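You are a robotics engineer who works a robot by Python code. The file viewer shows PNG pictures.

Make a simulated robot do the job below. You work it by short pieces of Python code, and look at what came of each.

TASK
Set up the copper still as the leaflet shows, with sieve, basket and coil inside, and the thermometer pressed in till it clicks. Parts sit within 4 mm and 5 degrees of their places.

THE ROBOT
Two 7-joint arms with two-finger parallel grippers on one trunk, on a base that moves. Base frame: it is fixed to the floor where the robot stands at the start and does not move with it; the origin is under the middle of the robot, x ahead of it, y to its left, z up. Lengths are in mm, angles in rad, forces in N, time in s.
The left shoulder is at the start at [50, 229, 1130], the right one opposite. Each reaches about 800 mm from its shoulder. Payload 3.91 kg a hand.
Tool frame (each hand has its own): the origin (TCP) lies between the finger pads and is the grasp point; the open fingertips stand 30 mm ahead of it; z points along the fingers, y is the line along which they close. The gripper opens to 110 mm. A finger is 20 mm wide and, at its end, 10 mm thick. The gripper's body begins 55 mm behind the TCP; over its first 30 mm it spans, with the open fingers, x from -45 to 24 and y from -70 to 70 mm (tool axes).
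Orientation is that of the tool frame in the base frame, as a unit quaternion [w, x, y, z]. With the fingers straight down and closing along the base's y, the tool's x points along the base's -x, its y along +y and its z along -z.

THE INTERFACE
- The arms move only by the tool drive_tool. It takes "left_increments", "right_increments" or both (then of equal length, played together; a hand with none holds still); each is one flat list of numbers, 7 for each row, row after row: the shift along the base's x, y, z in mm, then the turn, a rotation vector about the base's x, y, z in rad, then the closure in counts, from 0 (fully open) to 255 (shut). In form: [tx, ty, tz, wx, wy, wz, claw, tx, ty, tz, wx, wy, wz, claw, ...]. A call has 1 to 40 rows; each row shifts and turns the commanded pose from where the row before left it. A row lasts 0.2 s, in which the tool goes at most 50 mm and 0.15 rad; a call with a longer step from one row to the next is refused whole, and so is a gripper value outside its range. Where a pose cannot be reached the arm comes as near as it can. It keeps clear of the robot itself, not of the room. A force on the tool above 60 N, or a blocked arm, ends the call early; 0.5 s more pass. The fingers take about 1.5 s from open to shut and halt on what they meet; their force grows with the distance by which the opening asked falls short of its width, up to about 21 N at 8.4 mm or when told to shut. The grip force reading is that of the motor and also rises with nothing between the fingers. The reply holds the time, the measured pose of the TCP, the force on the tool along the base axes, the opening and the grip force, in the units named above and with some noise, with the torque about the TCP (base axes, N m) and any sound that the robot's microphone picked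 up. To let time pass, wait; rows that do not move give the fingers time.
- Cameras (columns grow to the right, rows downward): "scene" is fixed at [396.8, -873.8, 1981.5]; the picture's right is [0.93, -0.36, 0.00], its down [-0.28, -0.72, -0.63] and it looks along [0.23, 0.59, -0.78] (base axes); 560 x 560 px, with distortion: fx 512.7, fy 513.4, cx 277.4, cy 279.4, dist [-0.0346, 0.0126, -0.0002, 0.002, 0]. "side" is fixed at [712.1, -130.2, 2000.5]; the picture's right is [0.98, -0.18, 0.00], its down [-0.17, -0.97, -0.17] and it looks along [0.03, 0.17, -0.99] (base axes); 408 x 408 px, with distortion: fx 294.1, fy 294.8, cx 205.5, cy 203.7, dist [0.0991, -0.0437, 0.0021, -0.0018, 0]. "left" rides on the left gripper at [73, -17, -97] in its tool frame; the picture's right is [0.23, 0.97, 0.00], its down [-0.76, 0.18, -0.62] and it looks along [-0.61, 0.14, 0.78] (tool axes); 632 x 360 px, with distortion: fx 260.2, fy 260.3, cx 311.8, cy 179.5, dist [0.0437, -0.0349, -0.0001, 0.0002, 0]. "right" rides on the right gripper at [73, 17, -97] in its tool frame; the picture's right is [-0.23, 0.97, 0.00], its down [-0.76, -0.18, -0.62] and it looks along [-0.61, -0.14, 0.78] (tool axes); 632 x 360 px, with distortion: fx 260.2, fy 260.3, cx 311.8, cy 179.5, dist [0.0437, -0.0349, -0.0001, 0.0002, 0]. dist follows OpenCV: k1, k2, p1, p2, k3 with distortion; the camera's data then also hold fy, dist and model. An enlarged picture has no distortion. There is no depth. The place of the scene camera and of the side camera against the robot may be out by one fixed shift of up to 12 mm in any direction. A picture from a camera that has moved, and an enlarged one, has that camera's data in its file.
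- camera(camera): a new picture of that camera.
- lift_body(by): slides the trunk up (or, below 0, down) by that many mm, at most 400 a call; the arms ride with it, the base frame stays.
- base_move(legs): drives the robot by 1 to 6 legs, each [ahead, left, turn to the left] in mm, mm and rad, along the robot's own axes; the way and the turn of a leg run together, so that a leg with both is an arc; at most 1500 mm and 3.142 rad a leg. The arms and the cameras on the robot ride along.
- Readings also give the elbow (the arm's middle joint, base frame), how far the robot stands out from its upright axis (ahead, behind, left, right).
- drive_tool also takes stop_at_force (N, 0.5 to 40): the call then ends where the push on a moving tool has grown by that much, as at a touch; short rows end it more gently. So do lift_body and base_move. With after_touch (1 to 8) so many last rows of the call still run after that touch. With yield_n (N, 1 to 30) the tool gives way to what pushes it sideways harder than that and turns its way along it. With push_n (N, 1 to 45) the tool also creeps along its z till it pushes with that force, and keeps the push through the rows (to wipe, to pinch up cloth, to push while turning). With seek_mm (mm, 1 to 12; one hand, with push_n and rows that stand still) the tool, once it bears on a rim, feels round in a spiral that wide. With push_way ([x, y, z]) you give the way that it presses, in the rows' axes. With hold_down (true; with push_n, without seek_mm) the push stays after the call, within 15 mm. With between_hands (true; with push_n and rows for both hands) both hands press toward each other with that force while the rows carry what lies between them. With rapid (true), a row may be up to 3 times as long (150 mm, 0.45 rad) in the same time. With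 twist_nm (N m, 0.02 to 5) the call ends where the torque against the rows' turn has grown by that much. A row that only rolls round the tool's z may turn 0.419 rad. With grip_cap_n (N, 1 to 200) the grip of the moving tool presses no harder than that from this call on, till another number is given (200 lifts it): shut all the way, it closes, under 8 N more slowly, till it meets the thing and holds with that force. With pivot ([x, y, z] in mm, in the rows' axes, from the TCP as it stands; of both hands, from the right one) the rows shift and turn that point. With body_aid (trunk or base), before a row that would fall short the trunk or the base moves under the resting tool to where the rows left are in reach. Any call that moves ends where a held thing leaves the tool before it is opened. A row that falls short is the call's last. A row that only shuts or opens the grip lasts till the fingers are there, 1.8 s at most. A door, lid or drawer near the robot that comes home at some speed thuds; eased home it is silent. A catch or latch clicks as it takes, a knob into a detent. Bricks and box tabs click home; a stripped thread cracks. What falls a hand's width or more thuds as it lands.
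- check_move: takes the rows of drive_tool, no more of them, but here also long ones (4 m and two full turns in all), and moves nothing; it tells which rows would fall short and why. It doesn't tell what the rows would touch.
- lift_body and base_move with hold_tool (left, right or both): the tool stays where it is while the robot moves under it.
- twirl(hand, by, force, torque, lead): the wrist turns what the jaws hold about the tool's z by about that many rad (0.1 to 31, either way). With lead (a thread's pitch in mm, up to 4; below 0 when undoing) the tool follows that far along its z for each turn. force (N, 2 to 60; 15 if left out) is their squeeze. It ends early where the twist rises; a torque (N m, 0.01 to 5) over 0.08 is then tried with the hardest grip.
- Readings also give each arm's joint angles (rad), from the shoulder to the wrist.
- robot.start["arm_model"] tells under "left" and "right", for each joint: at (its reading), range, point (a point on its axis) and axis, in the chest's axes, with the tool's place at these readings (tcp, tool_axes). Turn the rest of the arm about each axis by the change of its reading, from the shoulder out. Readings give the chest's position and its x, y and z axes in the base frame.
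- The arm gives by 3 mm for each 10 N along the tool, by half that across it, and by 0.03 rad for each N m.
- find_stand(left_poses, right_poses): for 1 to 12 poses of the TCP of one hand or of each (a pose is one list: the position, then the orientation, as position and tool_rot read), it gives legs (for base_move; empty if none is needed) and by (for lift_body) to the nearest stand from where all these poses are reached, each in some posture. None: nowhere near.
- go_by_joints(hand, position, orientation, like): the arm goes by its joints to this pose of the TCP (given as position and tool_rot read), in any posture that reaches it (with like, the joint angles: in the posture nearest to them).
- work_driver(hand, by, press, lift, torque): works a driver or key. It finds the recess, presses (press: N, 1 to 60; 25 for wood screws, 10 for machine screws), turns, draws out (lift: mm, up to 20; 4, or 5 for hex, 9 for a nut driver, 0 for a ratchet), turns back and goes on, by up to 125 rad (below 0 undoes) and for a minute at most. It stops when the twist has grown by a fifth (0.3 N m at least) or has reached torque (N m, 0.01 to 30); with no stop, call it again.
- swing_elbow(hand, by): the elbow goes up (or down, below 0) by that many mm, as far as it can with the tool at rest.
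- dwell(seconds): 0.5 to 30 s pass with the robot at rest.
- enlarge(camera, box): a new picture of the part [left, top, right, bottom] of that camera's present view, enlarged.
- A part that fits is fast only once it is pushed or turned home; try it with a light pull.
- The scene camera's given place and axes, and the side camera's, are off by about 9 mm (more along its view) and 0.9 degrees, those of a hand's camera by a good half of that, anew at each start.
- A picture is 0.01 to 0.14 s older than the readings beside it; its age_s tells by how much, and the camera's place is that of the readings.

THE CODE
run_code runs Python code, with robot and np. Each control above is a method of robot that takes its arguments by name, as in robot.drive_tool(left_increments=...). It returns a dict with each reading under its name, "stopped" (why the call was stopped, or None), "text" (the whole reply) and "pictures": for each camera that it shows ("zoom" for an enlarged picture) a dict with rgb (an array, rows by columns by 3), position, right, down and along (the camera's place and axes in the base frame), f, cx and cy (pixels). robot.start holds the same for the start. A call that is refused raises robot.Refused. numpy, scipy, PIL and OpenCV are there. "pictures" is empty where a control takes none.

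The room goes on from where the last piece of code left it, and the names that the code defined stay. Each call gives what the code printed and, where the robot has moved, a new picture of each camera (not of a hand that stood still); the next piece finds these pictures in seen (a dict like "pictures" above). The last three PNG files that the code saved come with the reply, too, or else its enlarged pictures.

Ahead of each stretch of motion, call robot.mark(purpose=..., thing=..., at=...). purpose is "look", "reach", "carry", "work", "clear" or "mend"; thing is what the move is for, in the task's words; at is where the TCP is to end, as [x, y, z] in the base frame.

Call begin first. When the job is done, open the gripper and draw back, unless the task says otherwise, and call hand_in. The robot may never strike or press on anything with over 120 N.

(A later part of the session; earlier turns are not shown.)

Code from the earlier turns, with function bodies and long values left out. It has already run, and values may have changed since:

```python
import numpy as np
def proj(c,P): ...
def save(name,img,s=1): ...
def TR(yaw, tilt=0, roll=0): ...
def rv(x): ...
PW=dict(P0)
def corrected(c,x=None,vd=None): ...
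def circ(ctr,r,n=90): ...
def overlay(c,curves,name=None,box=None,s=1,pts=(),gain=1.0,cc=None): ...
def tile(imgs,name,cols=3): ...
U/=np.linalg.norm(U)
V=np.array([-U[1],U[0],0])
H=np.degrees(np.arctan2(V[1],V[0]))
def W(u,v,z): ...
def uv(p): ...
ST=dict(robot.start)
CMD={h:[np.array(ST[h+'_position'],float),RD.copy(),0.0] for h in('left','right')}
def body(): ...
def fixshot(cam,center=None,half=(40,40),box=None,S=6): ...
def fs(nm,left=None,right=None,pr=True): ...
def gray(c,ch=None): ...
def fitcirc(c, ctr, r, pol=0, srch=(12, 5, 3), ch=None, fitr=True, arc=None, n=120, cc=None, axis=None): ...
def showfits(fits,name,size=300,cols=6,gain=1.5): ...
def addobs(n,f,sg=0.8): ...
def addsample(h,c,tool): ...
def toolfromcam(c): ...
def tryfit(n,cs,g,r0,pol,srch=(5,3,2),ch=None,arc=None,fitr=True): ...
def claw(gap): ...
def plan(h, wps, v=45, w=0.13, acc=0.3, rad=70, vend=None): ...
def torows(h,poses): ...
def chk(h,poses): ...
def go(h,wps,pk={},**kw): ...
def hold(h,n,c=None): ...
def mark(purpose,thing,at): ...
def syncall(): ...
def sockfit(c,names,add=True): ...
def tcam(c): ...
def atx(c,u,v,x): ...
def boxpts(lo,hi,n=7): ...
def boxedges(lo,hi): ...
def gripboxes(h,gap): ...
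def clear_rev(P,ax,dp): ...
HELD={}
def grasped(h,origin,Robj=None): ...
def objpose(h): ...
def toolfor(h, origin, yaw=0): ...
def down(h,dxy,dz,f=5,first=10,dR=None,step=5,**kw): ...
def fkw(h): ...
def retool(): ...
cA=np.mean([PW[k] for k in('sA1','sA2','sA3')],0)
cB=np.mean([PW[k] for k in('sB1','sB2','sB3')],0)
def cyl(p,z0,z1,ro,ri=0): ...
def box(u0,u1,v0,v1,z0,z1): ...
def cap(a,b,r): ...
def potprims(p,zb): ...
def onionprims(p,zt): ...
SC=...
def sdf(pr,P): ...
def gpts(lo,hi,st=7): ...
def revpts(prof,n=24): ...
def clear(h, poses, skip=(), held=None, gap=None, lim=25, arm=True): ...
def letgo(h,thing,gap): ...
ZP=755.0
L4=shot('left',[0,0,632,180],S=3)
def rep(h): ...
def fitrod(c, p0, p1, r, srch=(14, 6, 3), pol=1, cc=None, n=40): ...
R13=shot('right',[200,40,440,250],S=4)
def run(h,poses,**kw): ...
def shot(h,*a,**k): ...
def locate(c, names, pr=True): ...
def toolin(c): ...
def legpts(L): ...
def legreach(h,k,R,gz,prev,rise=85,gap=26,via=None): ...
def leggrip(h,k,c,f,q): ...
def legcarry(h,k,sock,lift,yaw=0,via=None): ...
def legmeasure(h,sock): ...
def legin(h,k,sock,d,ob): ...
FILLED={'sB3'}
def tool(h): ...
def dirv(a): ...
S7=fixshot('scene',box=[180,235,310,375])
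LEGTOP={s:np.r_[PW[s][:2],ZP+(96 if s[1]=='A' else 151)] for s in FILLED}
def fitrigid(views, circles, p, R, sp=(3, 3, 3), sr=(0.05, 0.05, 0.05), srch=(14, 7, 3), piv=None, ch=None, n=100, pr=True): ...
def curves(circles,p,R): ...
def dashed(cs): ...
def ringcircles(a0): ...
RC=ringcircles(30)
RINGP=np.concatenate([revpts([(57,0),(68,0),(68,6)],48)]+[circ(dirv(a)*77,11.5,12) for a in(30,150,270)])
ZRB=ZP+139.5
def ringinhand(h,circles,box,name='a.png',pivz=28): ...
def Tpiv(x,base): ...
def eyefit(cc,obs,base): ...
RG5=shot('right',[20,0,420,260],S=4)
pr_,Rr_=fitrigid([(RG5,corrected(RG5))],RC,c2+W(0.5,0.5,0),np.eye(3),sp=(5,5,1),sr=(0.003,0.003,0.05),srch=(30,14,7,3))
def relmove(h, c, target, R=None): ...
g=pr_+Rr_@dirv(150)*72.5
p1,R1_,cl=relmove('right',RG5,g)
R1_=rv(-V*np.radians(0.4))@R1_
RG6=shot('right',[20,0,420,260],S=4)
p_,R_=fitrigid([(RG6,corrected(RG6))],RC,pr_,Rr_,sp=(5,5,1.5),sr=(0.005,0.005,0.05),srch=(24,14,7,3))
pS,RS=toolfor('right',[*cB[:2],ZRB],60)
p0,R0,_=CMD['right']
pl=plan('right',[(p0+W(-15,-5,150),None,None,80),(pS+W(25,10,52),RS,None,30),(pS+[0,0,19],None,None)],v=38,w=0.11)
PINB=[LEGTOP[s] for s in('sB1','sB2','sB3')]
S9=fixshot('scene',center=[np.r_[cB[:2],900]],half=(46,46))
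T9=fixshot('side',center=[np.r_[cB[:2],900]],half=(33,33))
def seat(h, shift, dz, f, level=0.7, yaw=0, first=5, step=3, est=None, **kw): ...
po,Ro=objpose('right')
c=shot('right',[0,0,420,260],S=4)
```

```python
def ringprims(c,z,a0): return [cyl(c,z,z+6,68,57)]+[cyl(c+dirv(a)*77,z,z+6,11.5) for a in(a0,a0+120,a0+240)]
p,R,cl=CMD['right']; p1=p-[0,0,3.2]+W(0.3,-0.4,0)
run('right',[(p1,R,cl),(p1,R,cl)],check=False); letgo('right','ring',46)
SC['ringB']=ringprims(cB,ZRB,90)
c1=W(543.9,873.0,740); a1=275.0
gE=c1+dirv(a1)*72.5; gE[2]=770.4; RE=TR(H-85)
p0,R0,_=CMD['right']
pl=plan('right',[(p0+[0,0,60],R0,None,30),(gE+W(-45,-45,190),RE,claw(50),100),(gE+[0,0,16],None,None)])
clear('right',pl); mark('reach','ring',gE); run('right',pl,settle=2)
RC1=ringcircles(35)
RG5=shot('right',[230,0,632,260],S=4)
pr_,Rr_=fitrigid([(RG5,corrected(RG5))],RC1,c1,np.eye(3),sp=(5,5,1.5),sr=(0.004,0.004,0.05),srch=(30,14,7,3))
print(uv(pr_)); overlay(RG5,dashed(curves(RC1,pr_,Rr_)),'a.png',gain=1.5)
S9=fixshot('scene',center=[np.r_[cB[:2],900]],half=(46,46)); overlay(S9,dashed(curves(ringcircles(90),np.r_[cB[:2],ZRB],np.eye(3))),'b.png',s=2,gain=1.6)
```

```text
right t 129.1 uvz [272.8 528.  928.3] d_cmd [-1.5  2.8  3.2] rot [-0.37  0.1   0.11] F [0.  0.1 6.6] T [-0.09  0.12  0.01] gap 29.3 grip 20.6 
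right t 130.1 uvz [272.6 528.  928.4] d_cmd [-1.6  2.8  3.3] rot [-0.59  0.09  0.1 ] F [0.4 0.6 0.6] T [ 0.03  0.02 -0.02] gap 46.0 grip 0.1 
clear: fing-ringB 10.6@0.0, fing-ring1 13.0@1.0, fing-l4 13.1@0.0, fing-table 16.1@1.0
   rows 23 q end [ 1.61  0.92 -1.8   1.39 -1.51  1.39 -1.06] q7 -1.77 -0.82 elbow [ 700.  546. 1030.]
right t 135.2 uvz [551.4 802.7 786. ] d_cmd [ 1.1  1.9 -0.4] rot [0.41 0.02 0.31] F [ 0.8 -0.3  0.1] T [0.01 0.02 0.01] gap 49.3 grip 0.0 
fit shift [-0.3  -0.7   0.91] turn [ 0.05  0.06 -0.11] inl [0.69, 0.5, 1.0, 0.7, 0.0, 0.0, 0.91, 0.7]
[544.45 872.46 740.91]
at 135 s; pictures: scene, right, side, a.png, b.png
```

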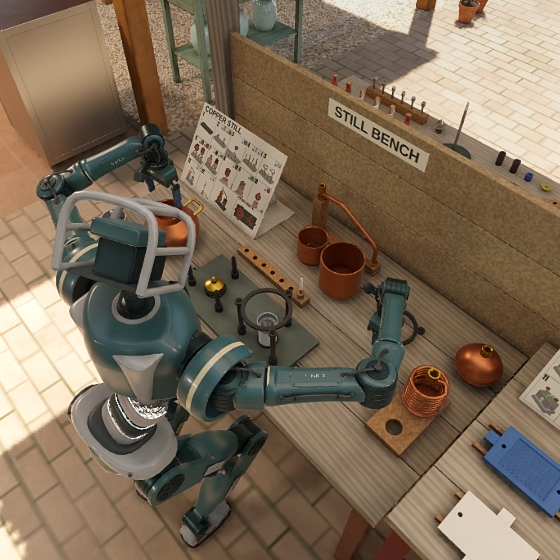

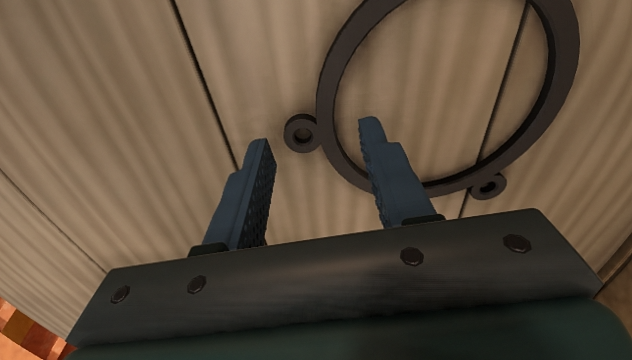

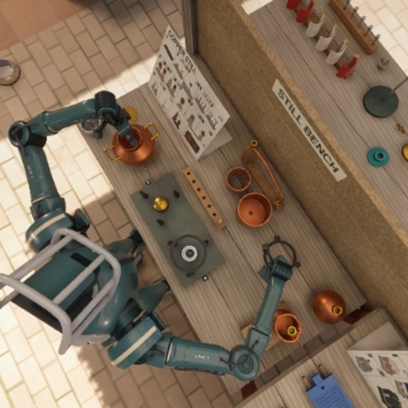

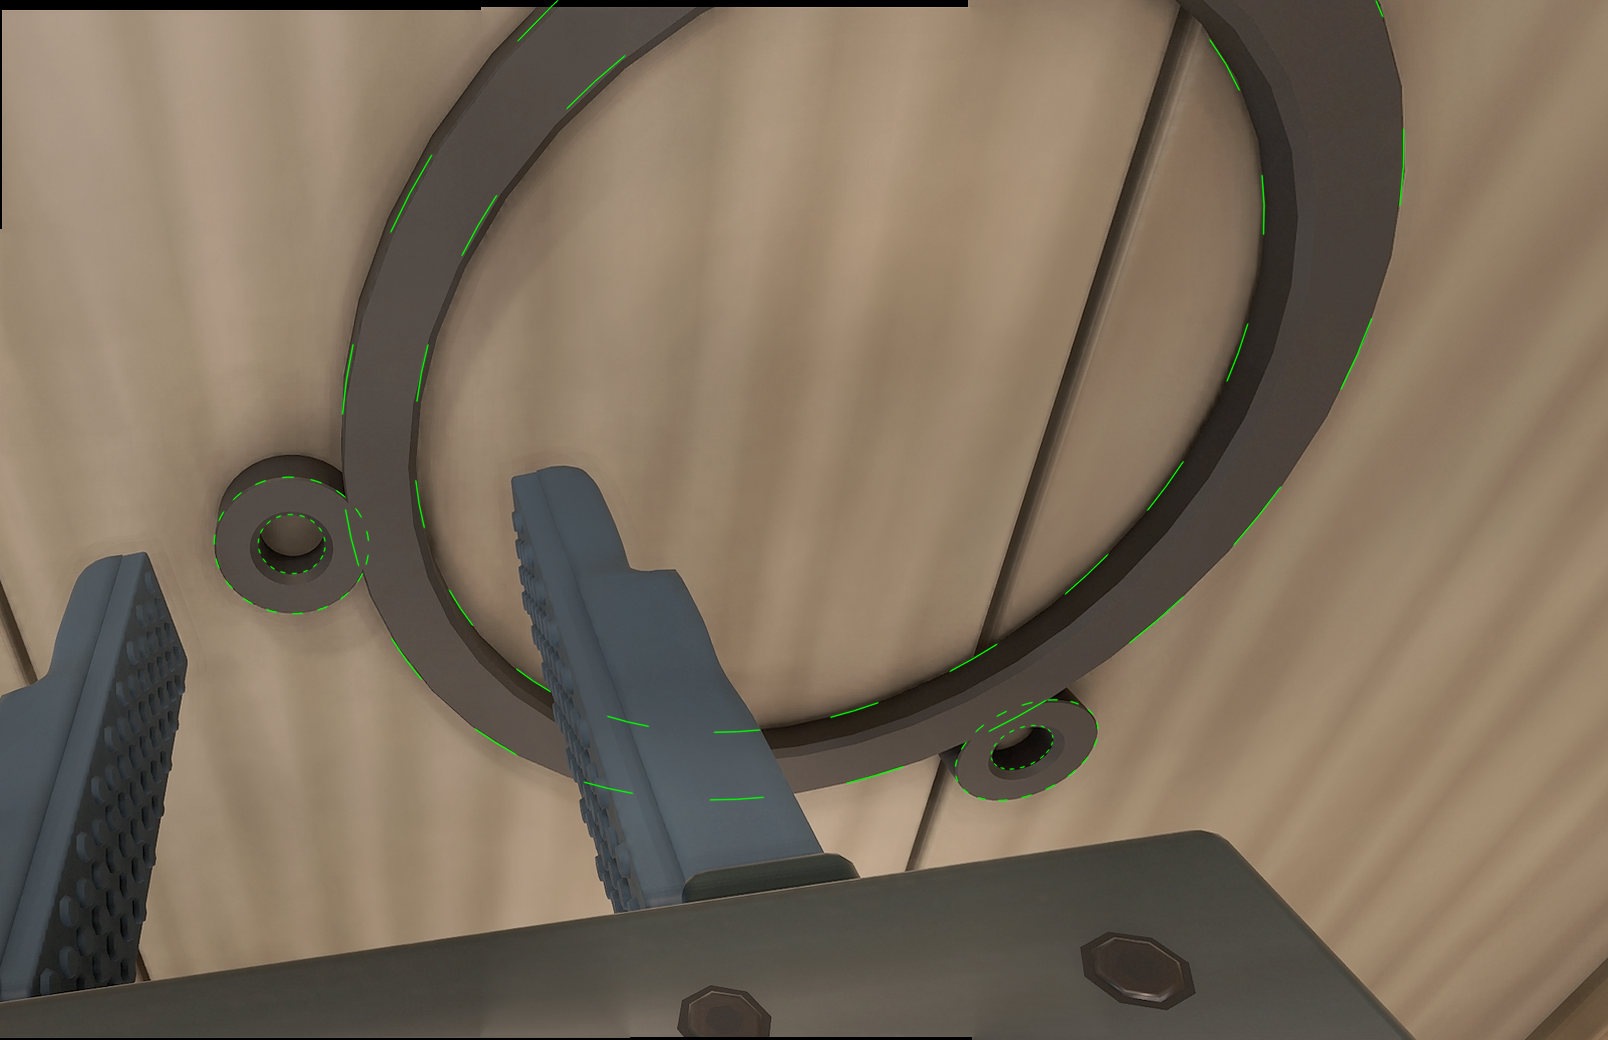

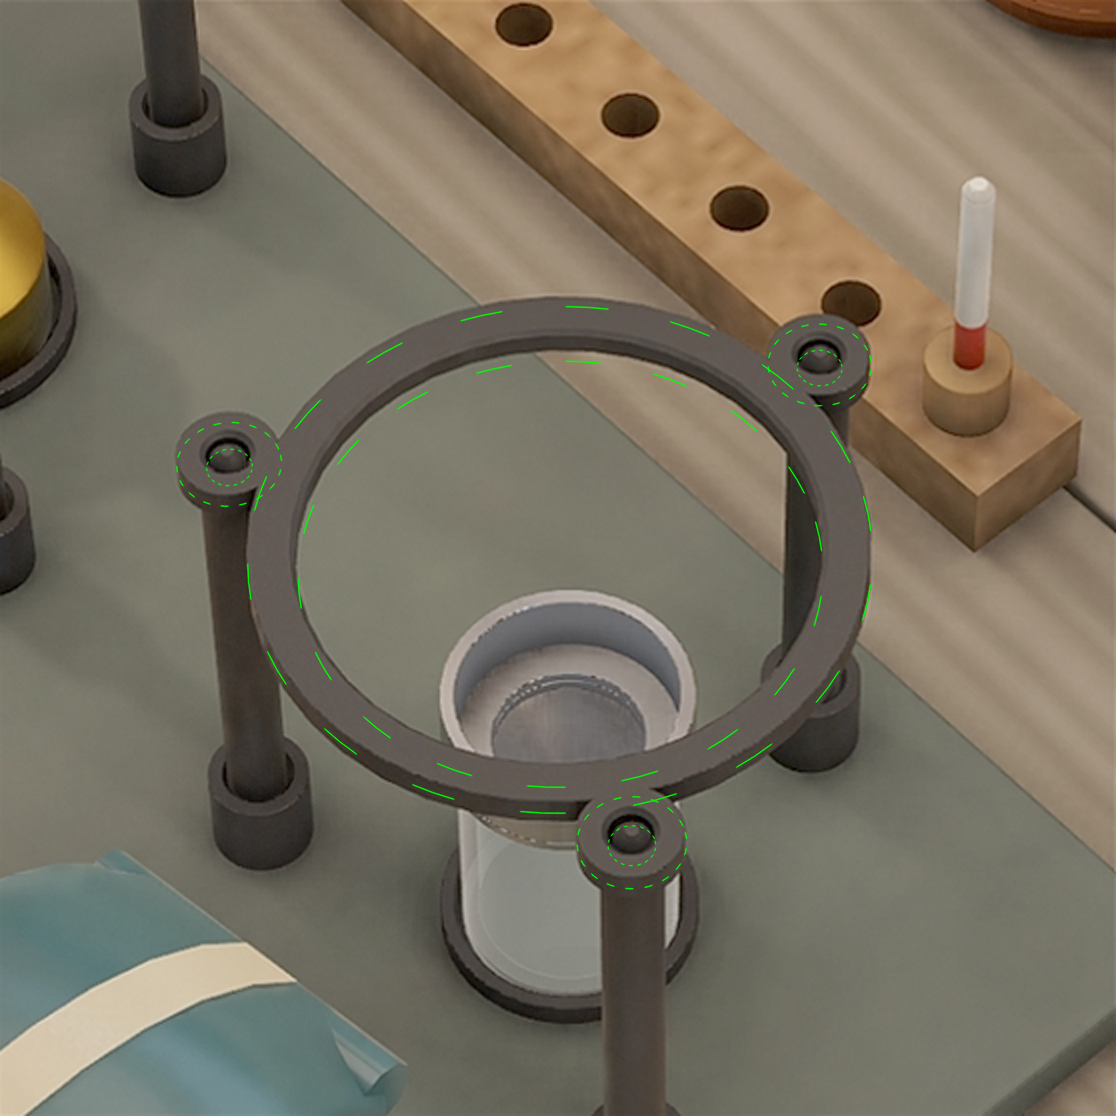

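```python
e=pr_+Rr_@dirv(275)*77
cc=corrected(RG5); m=proj(cc,e)[0]
i1=overlay(RG5,dashed([circ(e+[0,0,z],11.5) for z in(6.2,0,-2)]),None,[m[0]-110,m[1]-110,m[0]+110,m[1]+110],4,gain=2.2)
ims=[i1]
for s_ in('sA3','sA1'):
    m=proj(corrected(c),LEGTOP[s_])[0]
c_=shot('left',[0,0,140,70],S=6)
m=proj(corrected(R13),W(253.2,733.5,880))[0]
i2=overlay(R13,dashed([circ(W(253.2,733.5,z),r) for z,r in((879.5,7),(879.5,4),(885,4),(890,1.5))]),None,[m[0]-110,m[1]-110,m[0]+110,m[1]+110],4,gain=2.2)
m=proj(corrected(L4),W(126.1,733.2,826))[0]
i3=overlay(L4,dashed([circ(W(126.1,733.2,z),r) for z,r in((824.5,7),(836,1.5))]),None,[m[0]-55,m[1]-55,m[0]+55,m[1]+55],8,gain=2.2)
S10=fixshot('scene',center=[LEGTOP['sB1'],LEGTOP['sA3']],half=(20,20))
m=proj(corrected(S10),LEGTOP['sB1'])[0]; i4=overlay(S10,[],None,[m[0]-55,m[1]-45,m[0]+55,m[1]+65],8,gain=2.2,pts=[LEGTOP['sB1']])
m=proj(corrected(S10),LEGTOP['sA3'])[0]; i5=overlay(S10,dashed([circ(LEGTOP['sA3']-[0,0,11.5],7)]),None,[m[0]-55,m[1]-45,m[0]+55,m[1]+65],8,gain=2.2,pts=[LEGTOP['sA3']])
m=proj(corrected(S7),LEGTOP['sB1'])[0]; i6=overlay(S7,dashed([circ(LEGTOP['sB1']-[0,0,11.5],7)]),None,[m[0]-55,m[1]-45,m[0]+55,m[1]+65],8,gain=2.2,pts=[LEGTOP['sB1']])
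tile([i1,i2,i3],'a.png',3); tile([i4,i6,i5],'b.png',3)
```

```text
at 135 s; pictures: none, as the robot has not moved
```

View /workdir/runs/start0/a.png

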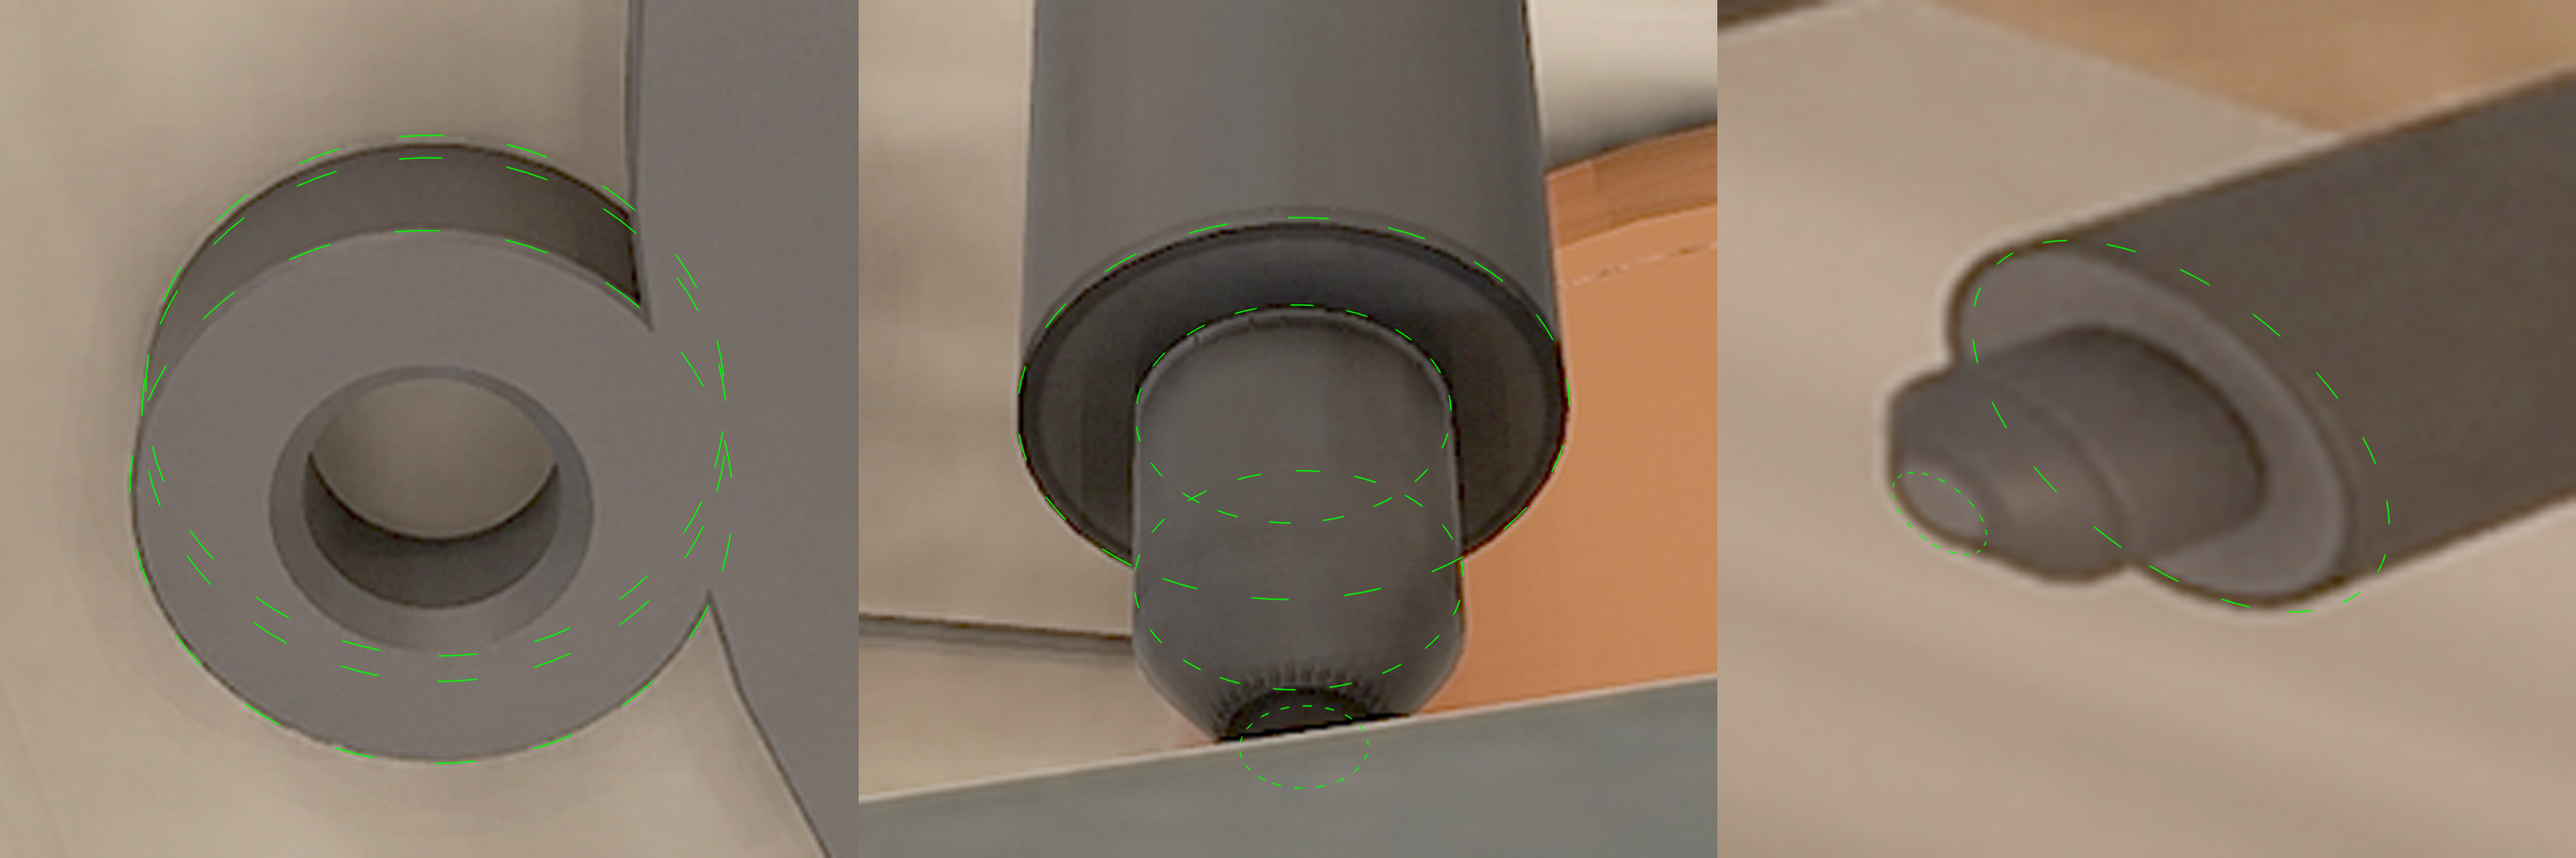

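View /workdir/runs/start0/b.png

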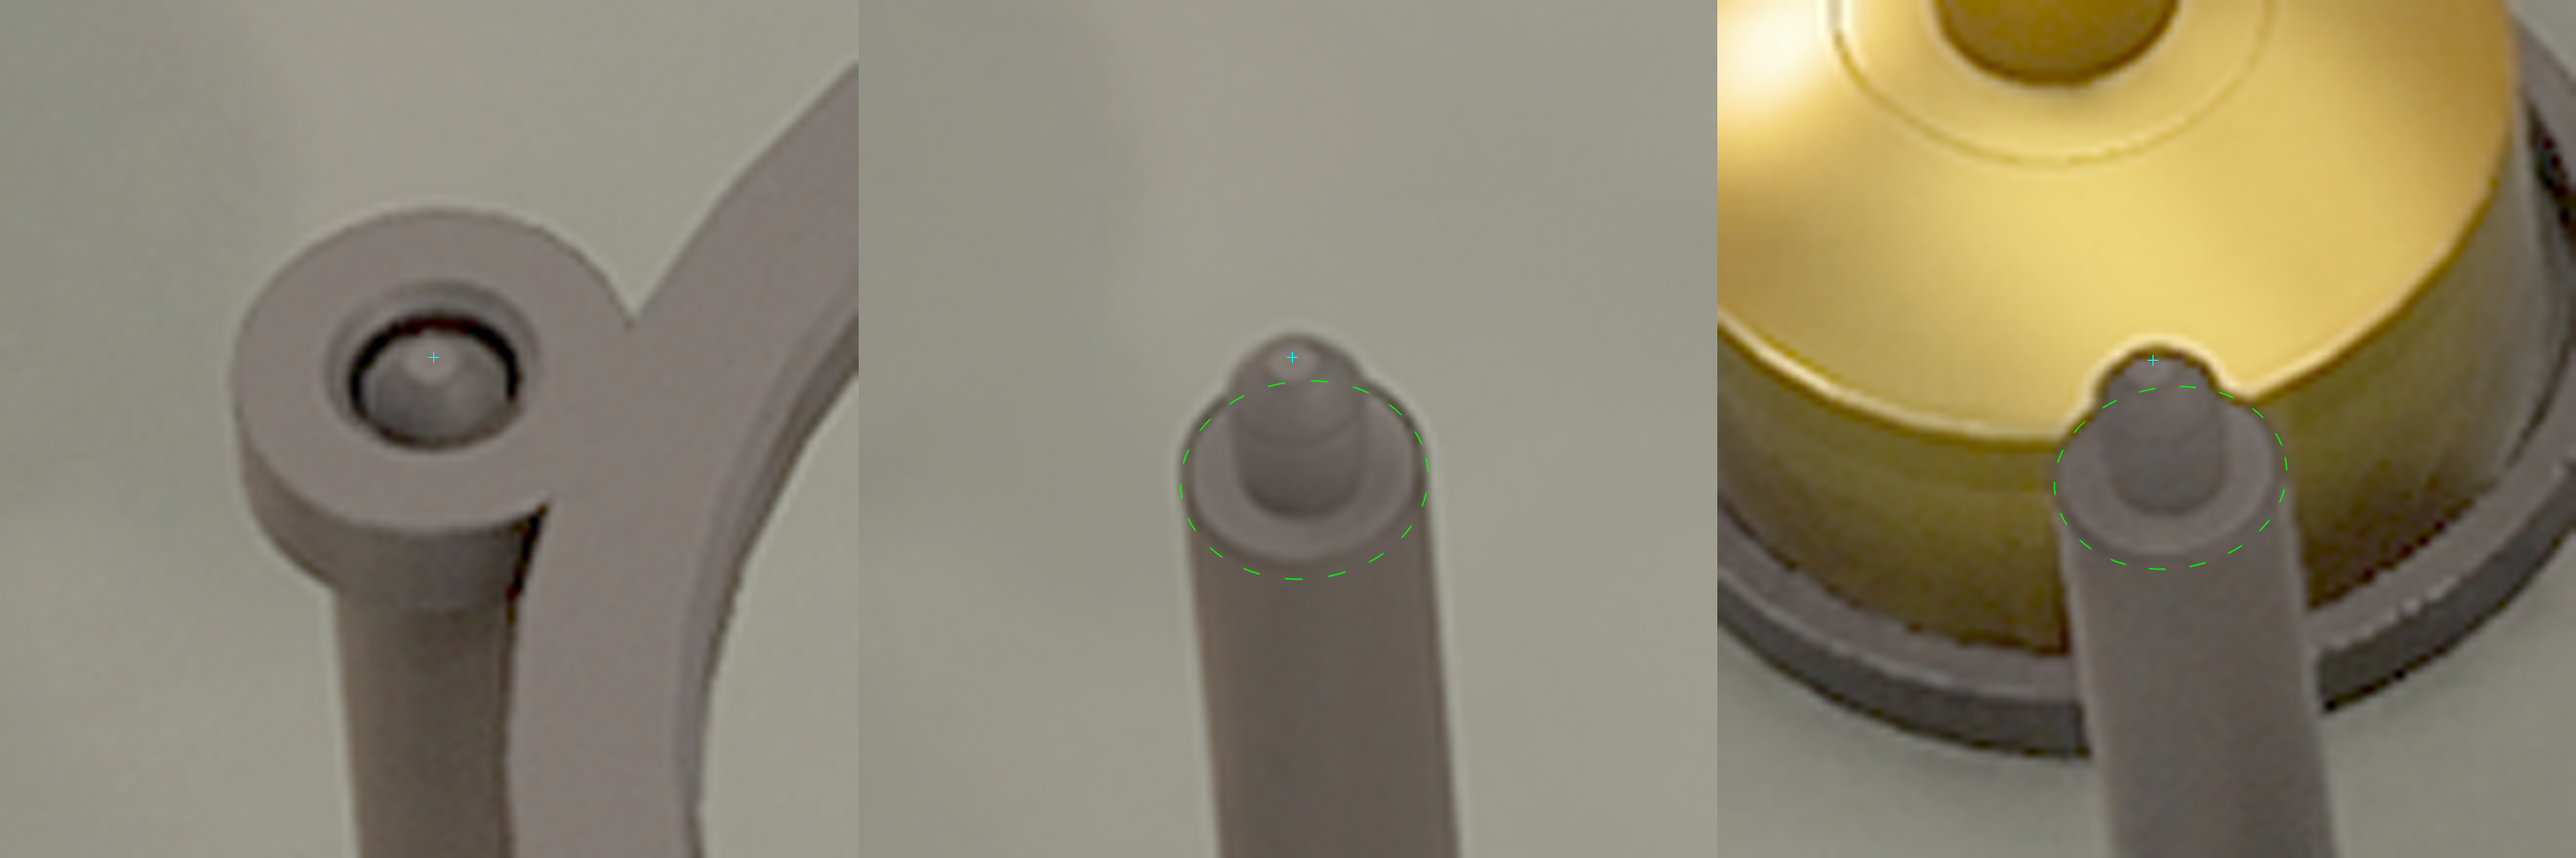

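```python
ZRB=898.2; ZRA=843.2; SC['ringB']=ringprims(cB,ZRB,90)
g=pr_+Rr_@dirv(275)*72.5; g[2]=RG5['tool'][0][2]-15.4
p1,R1_,cl=relmove('right',RG5,g); R1_=rv(-U*np.radians(0.25))@R1_
run('right',[(p1+[0,0,9],R1_,cl),(p1+[0,0,3],R1_,cl),(p1,R1_,cl),(p1,R1_,255)],grip_cap_n=200)
RG6=shot('right',[230,0,632,260],S=4)
p_,R_=fitrigid([(RG6,corrected(RG6))],RC1,pr_,Rr_,sp=(5,5,1.5),sr=(0.005,0.005,0.05),srch=(24,14,7,3)); grasped('right',p_,R_); SC.pop('ring1')
assert 28<ST['right_finger_gap']<32 and HELD['right'][0][2]<31.5
RINGP1=np.concatenate([revpts([(57,-2),(68,-2),(68,6)],48)]+[circ(dirv(a)*77-[0,0,2],11.5,12) for a in(35,155,275)])
pS,RS=toolfor('right',[*cA[:2],ZRA],55); p0,R0,_=CMD['right']; mark('carry','ring',pS)
pl=plan('right',[(p0+[0,0,60],R0,None,30),(p0+W(-25,-20,205),None,None,90),(pS+W(25,25,105),RS,None,60),(pS+[0,0,17],None,None)],v=42,w=0.11)
clear('right',pl,held=RINGP1,gap=30); run('right',pl,settle=2)
c=shot('right',[170,0,632,260],S=4); cc=tcam(c)
HELD['right']=fitrigid([(c,cc)],RC1,*HELD['right'],sp=(1,0.5,0.7),sr=(0.1,0.03,0.03),srch=(14,7,3),piv=[0,0,28])
po,Ro=objpose('right'); print(uv(po),uv(Ro[:,2])*100,np.degrees(np.arctan2(Ro[1,0],Ro[0,0])),'target',uv(cA))
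PINA=[LEGTOP[s] for s in('sA1','sA2','sA3')]
overlay(c,dashed(curves(RC1,po,Ro))+[circ(p-[0,0,10],7) for p in PINA]+[circ(np.r_[PW[s][:2],ZP],12) for s in FILLED],'a.png',gain=1.7,s=1,pts=PINA)
S9=fixshot('scene',center=[np.r_[cA[:2],850]],half=(46,46)); overlay(S9,dashed(curves(RC1,po,Ro)),'b.png',s=1.6,gain=1.6,pts=PINA)
T9=fixshot('side',center=[np.r_[cA[:2],850]],half=(33,33)); overlay(T9,dashed(curves(RC1,po,Ro)),'c.png',s=2.2,gain=1.6,pts=PINA)
```

```text
right t 136.8 uvz [550.6 799.5 769.4] d_cmd [ 0.7  1.3 -1.6] rot [0.48 0.46 0.31] F [0.  0.1 0.6] T [ 0.03  0.04 -0.06] gap 29.4 grip 20.9 
fit shift [-0.94 -0.07 -0.33] turn [ 0.07 -0.13  0.23] inl [0.67, 0.3, 0.45, 0.43, 0.0, 0.0, 0.82, 0.83]
in tool [-0.69 72.04 29.54]
clear: held-l3 7.5@1.0, held-l1 7.6@1.0, held-l2 7.8@1.0, fing-l3 9.3@1.0, held-table 10.6@0.0, fing-table 12.8@0.0
   rows 19 q end [ 1.86  0.04 -1.64  1.83 -1.3   1.44 -0.72] q7 -1.14 -0.72 elbow [ 448.  606. 1112.]
right t 141.5 uvz [161.6 528.5 886.8] d_cmd [ 2.1  2.2 -3. ] rot [-0.1   0.47  0.16] F [-0.3  0.1 -3.8] T [-0.1  -0.17  0.  ] gap 29.2 grip 21.2 
fit shift [-0.02 -0.01 -0.01] turn [ 0.12  0.16 -0.07] inl [0.62, 0.8, 0.55, 0.27, 0.0, 0.0, 0.82, 0.77]
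[ 98.43 564.48 858.37] [  0.62   0.53 100.  ] 55.23748620249594 target [ 97.27 562.58 777.97]
at 141 s; pictures: scene, right, side, a.png, b.png, c.png
```

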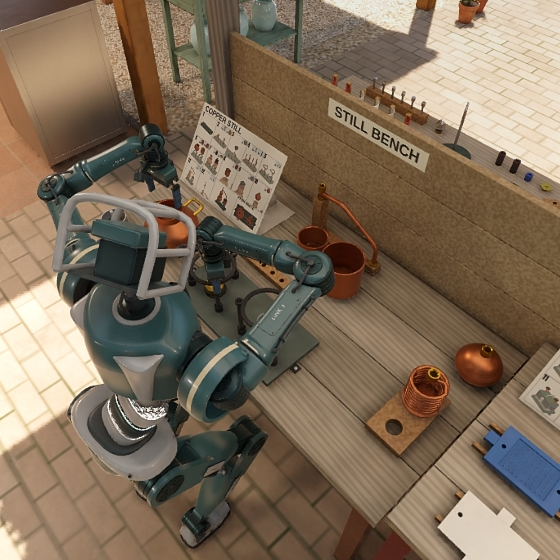

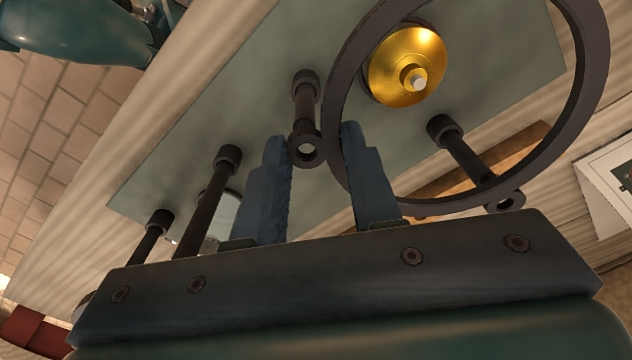

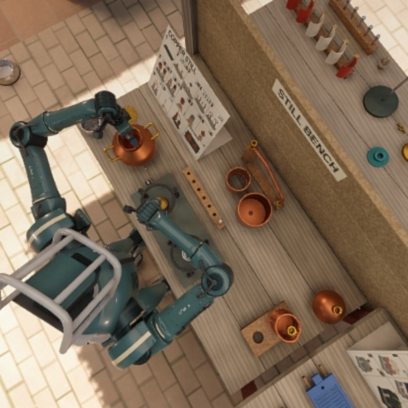

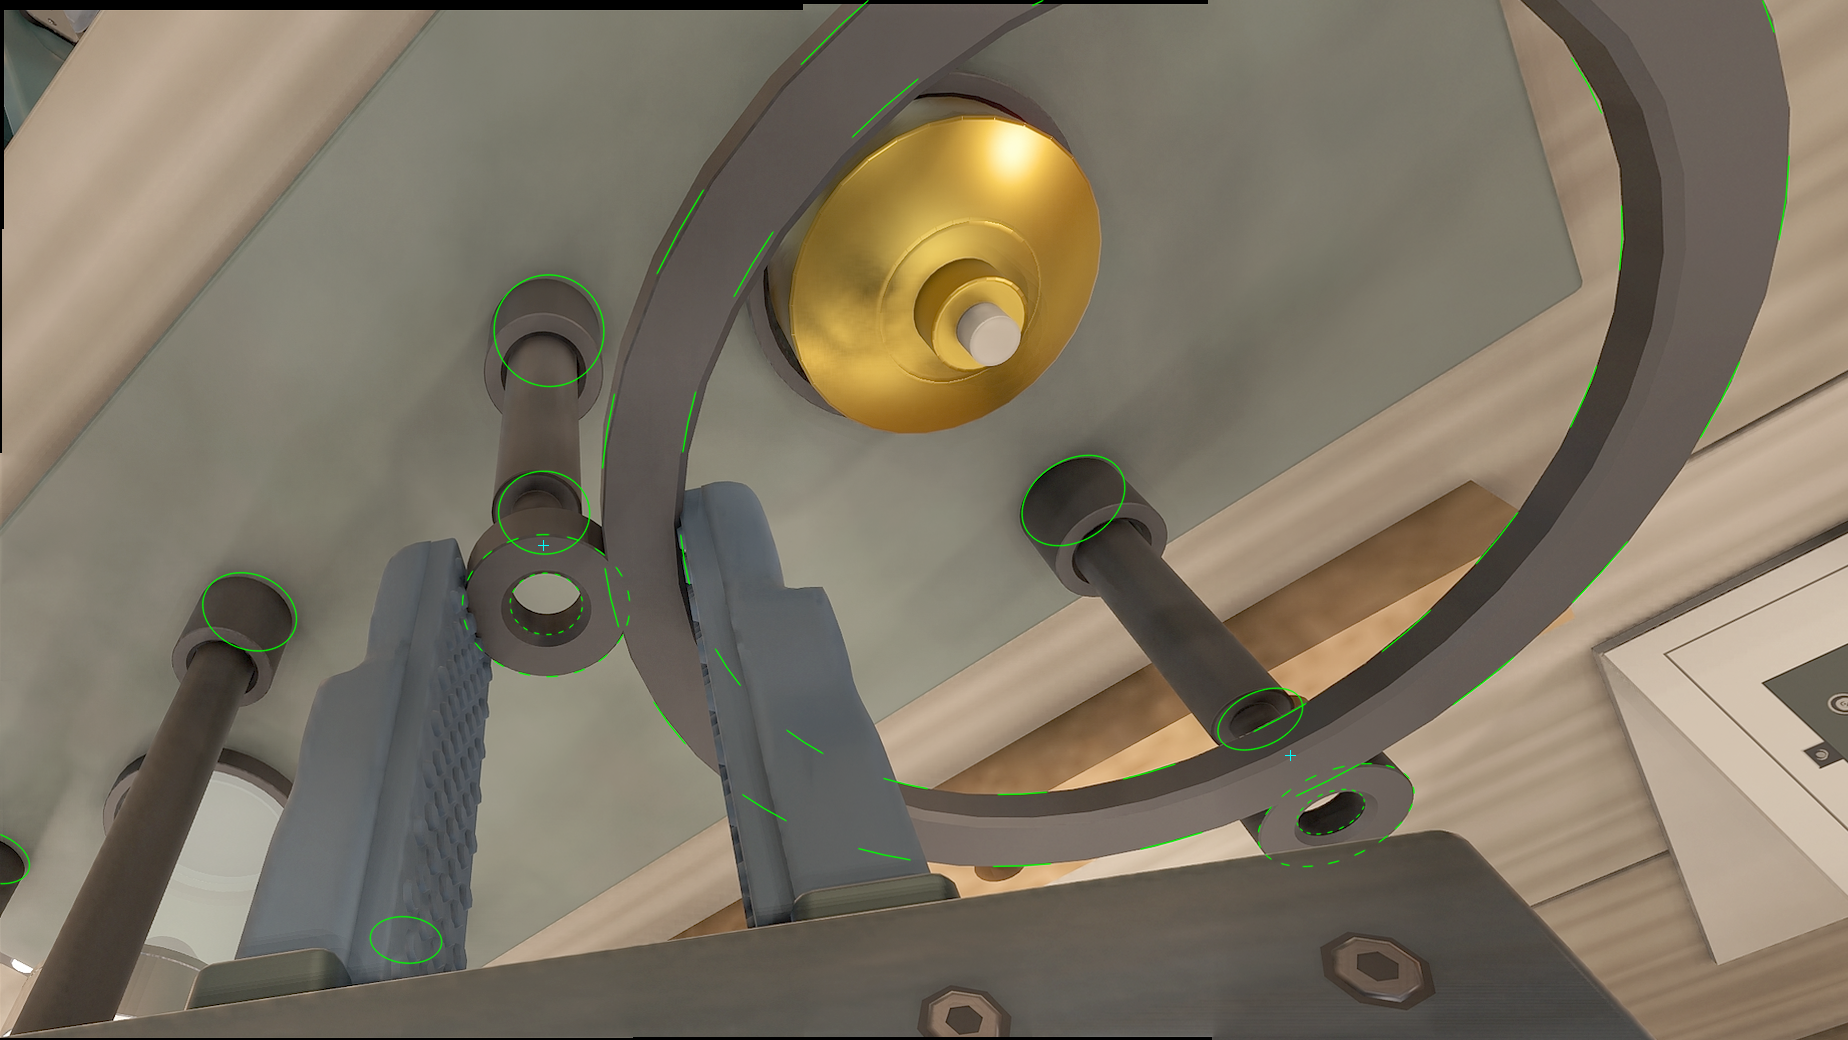

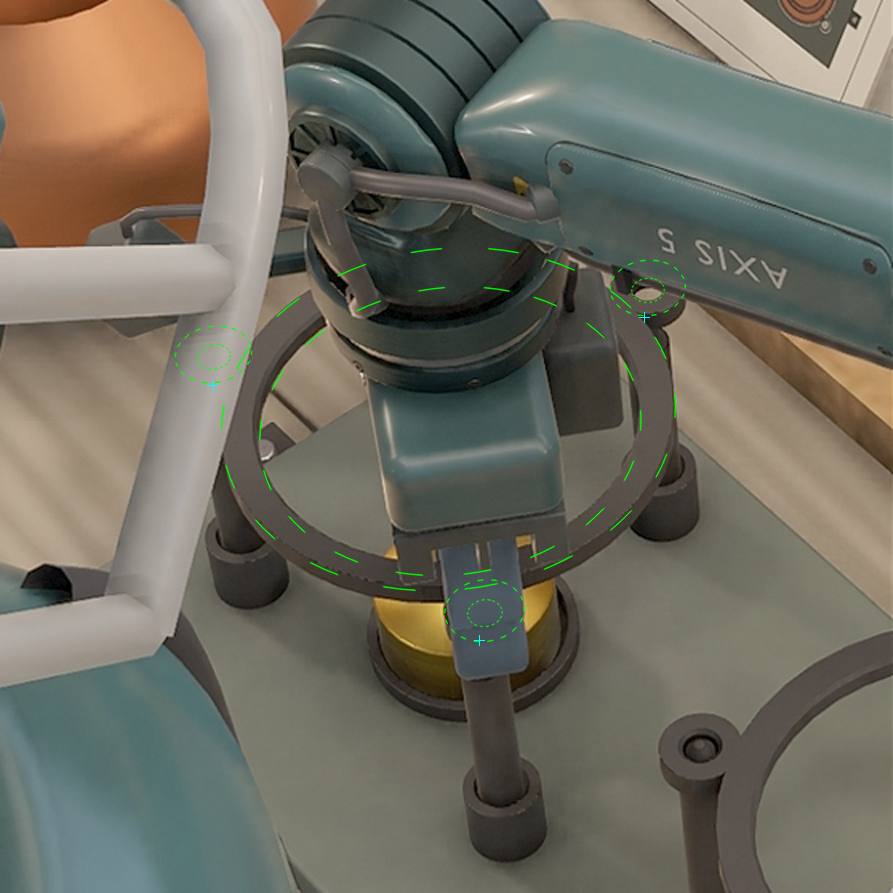

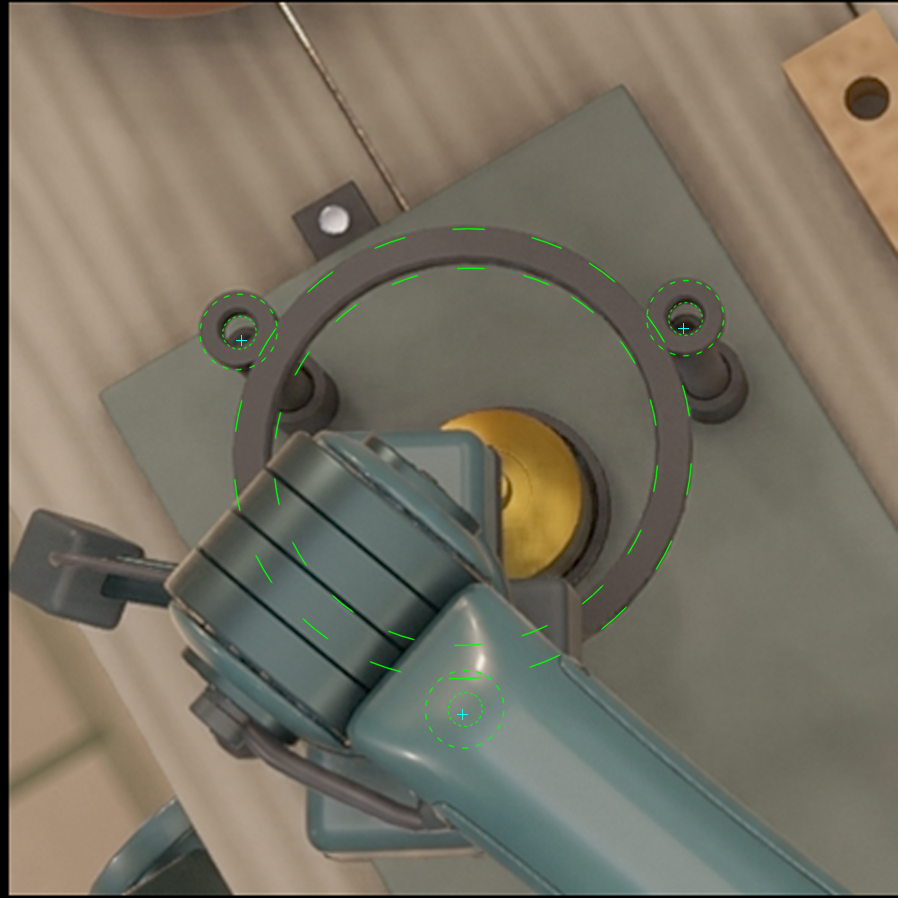

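```python
r=seat('right',W(-0.6,-2.1,0),18.5,f=4,step=2.3,first=3.5,yaw=-0.2)
po,Ro=objpose('right'); print(uv(po),uv(Ro[:,2])*100)
c=shot('right',[230,0,632,260],S=4); save('a.png',255*(c['rgb']/255)**0.6)
T9=fixshot('side',center=[np.r_[cA[:2],850]],half=(33,33)); overlay(T9,[],'c.png',s=2.2,gain=1.6,pts=PINA)
```

```text
right t 143.5 uvz [159.4 525.  871.1] d_cmd [ 0.8  1.2 -0.3] rot [0.15 0.62 0.24] F [ 0.3  0.7 -2.4] T [-0.08 -0.2  -0.02] gap 29.2 grip 21.1 
[ 96.87 561.64 842.01] [  0.43  -0.2  100.  ]
at 144 s; pictures: scene, right, side, a.png, c.png
```

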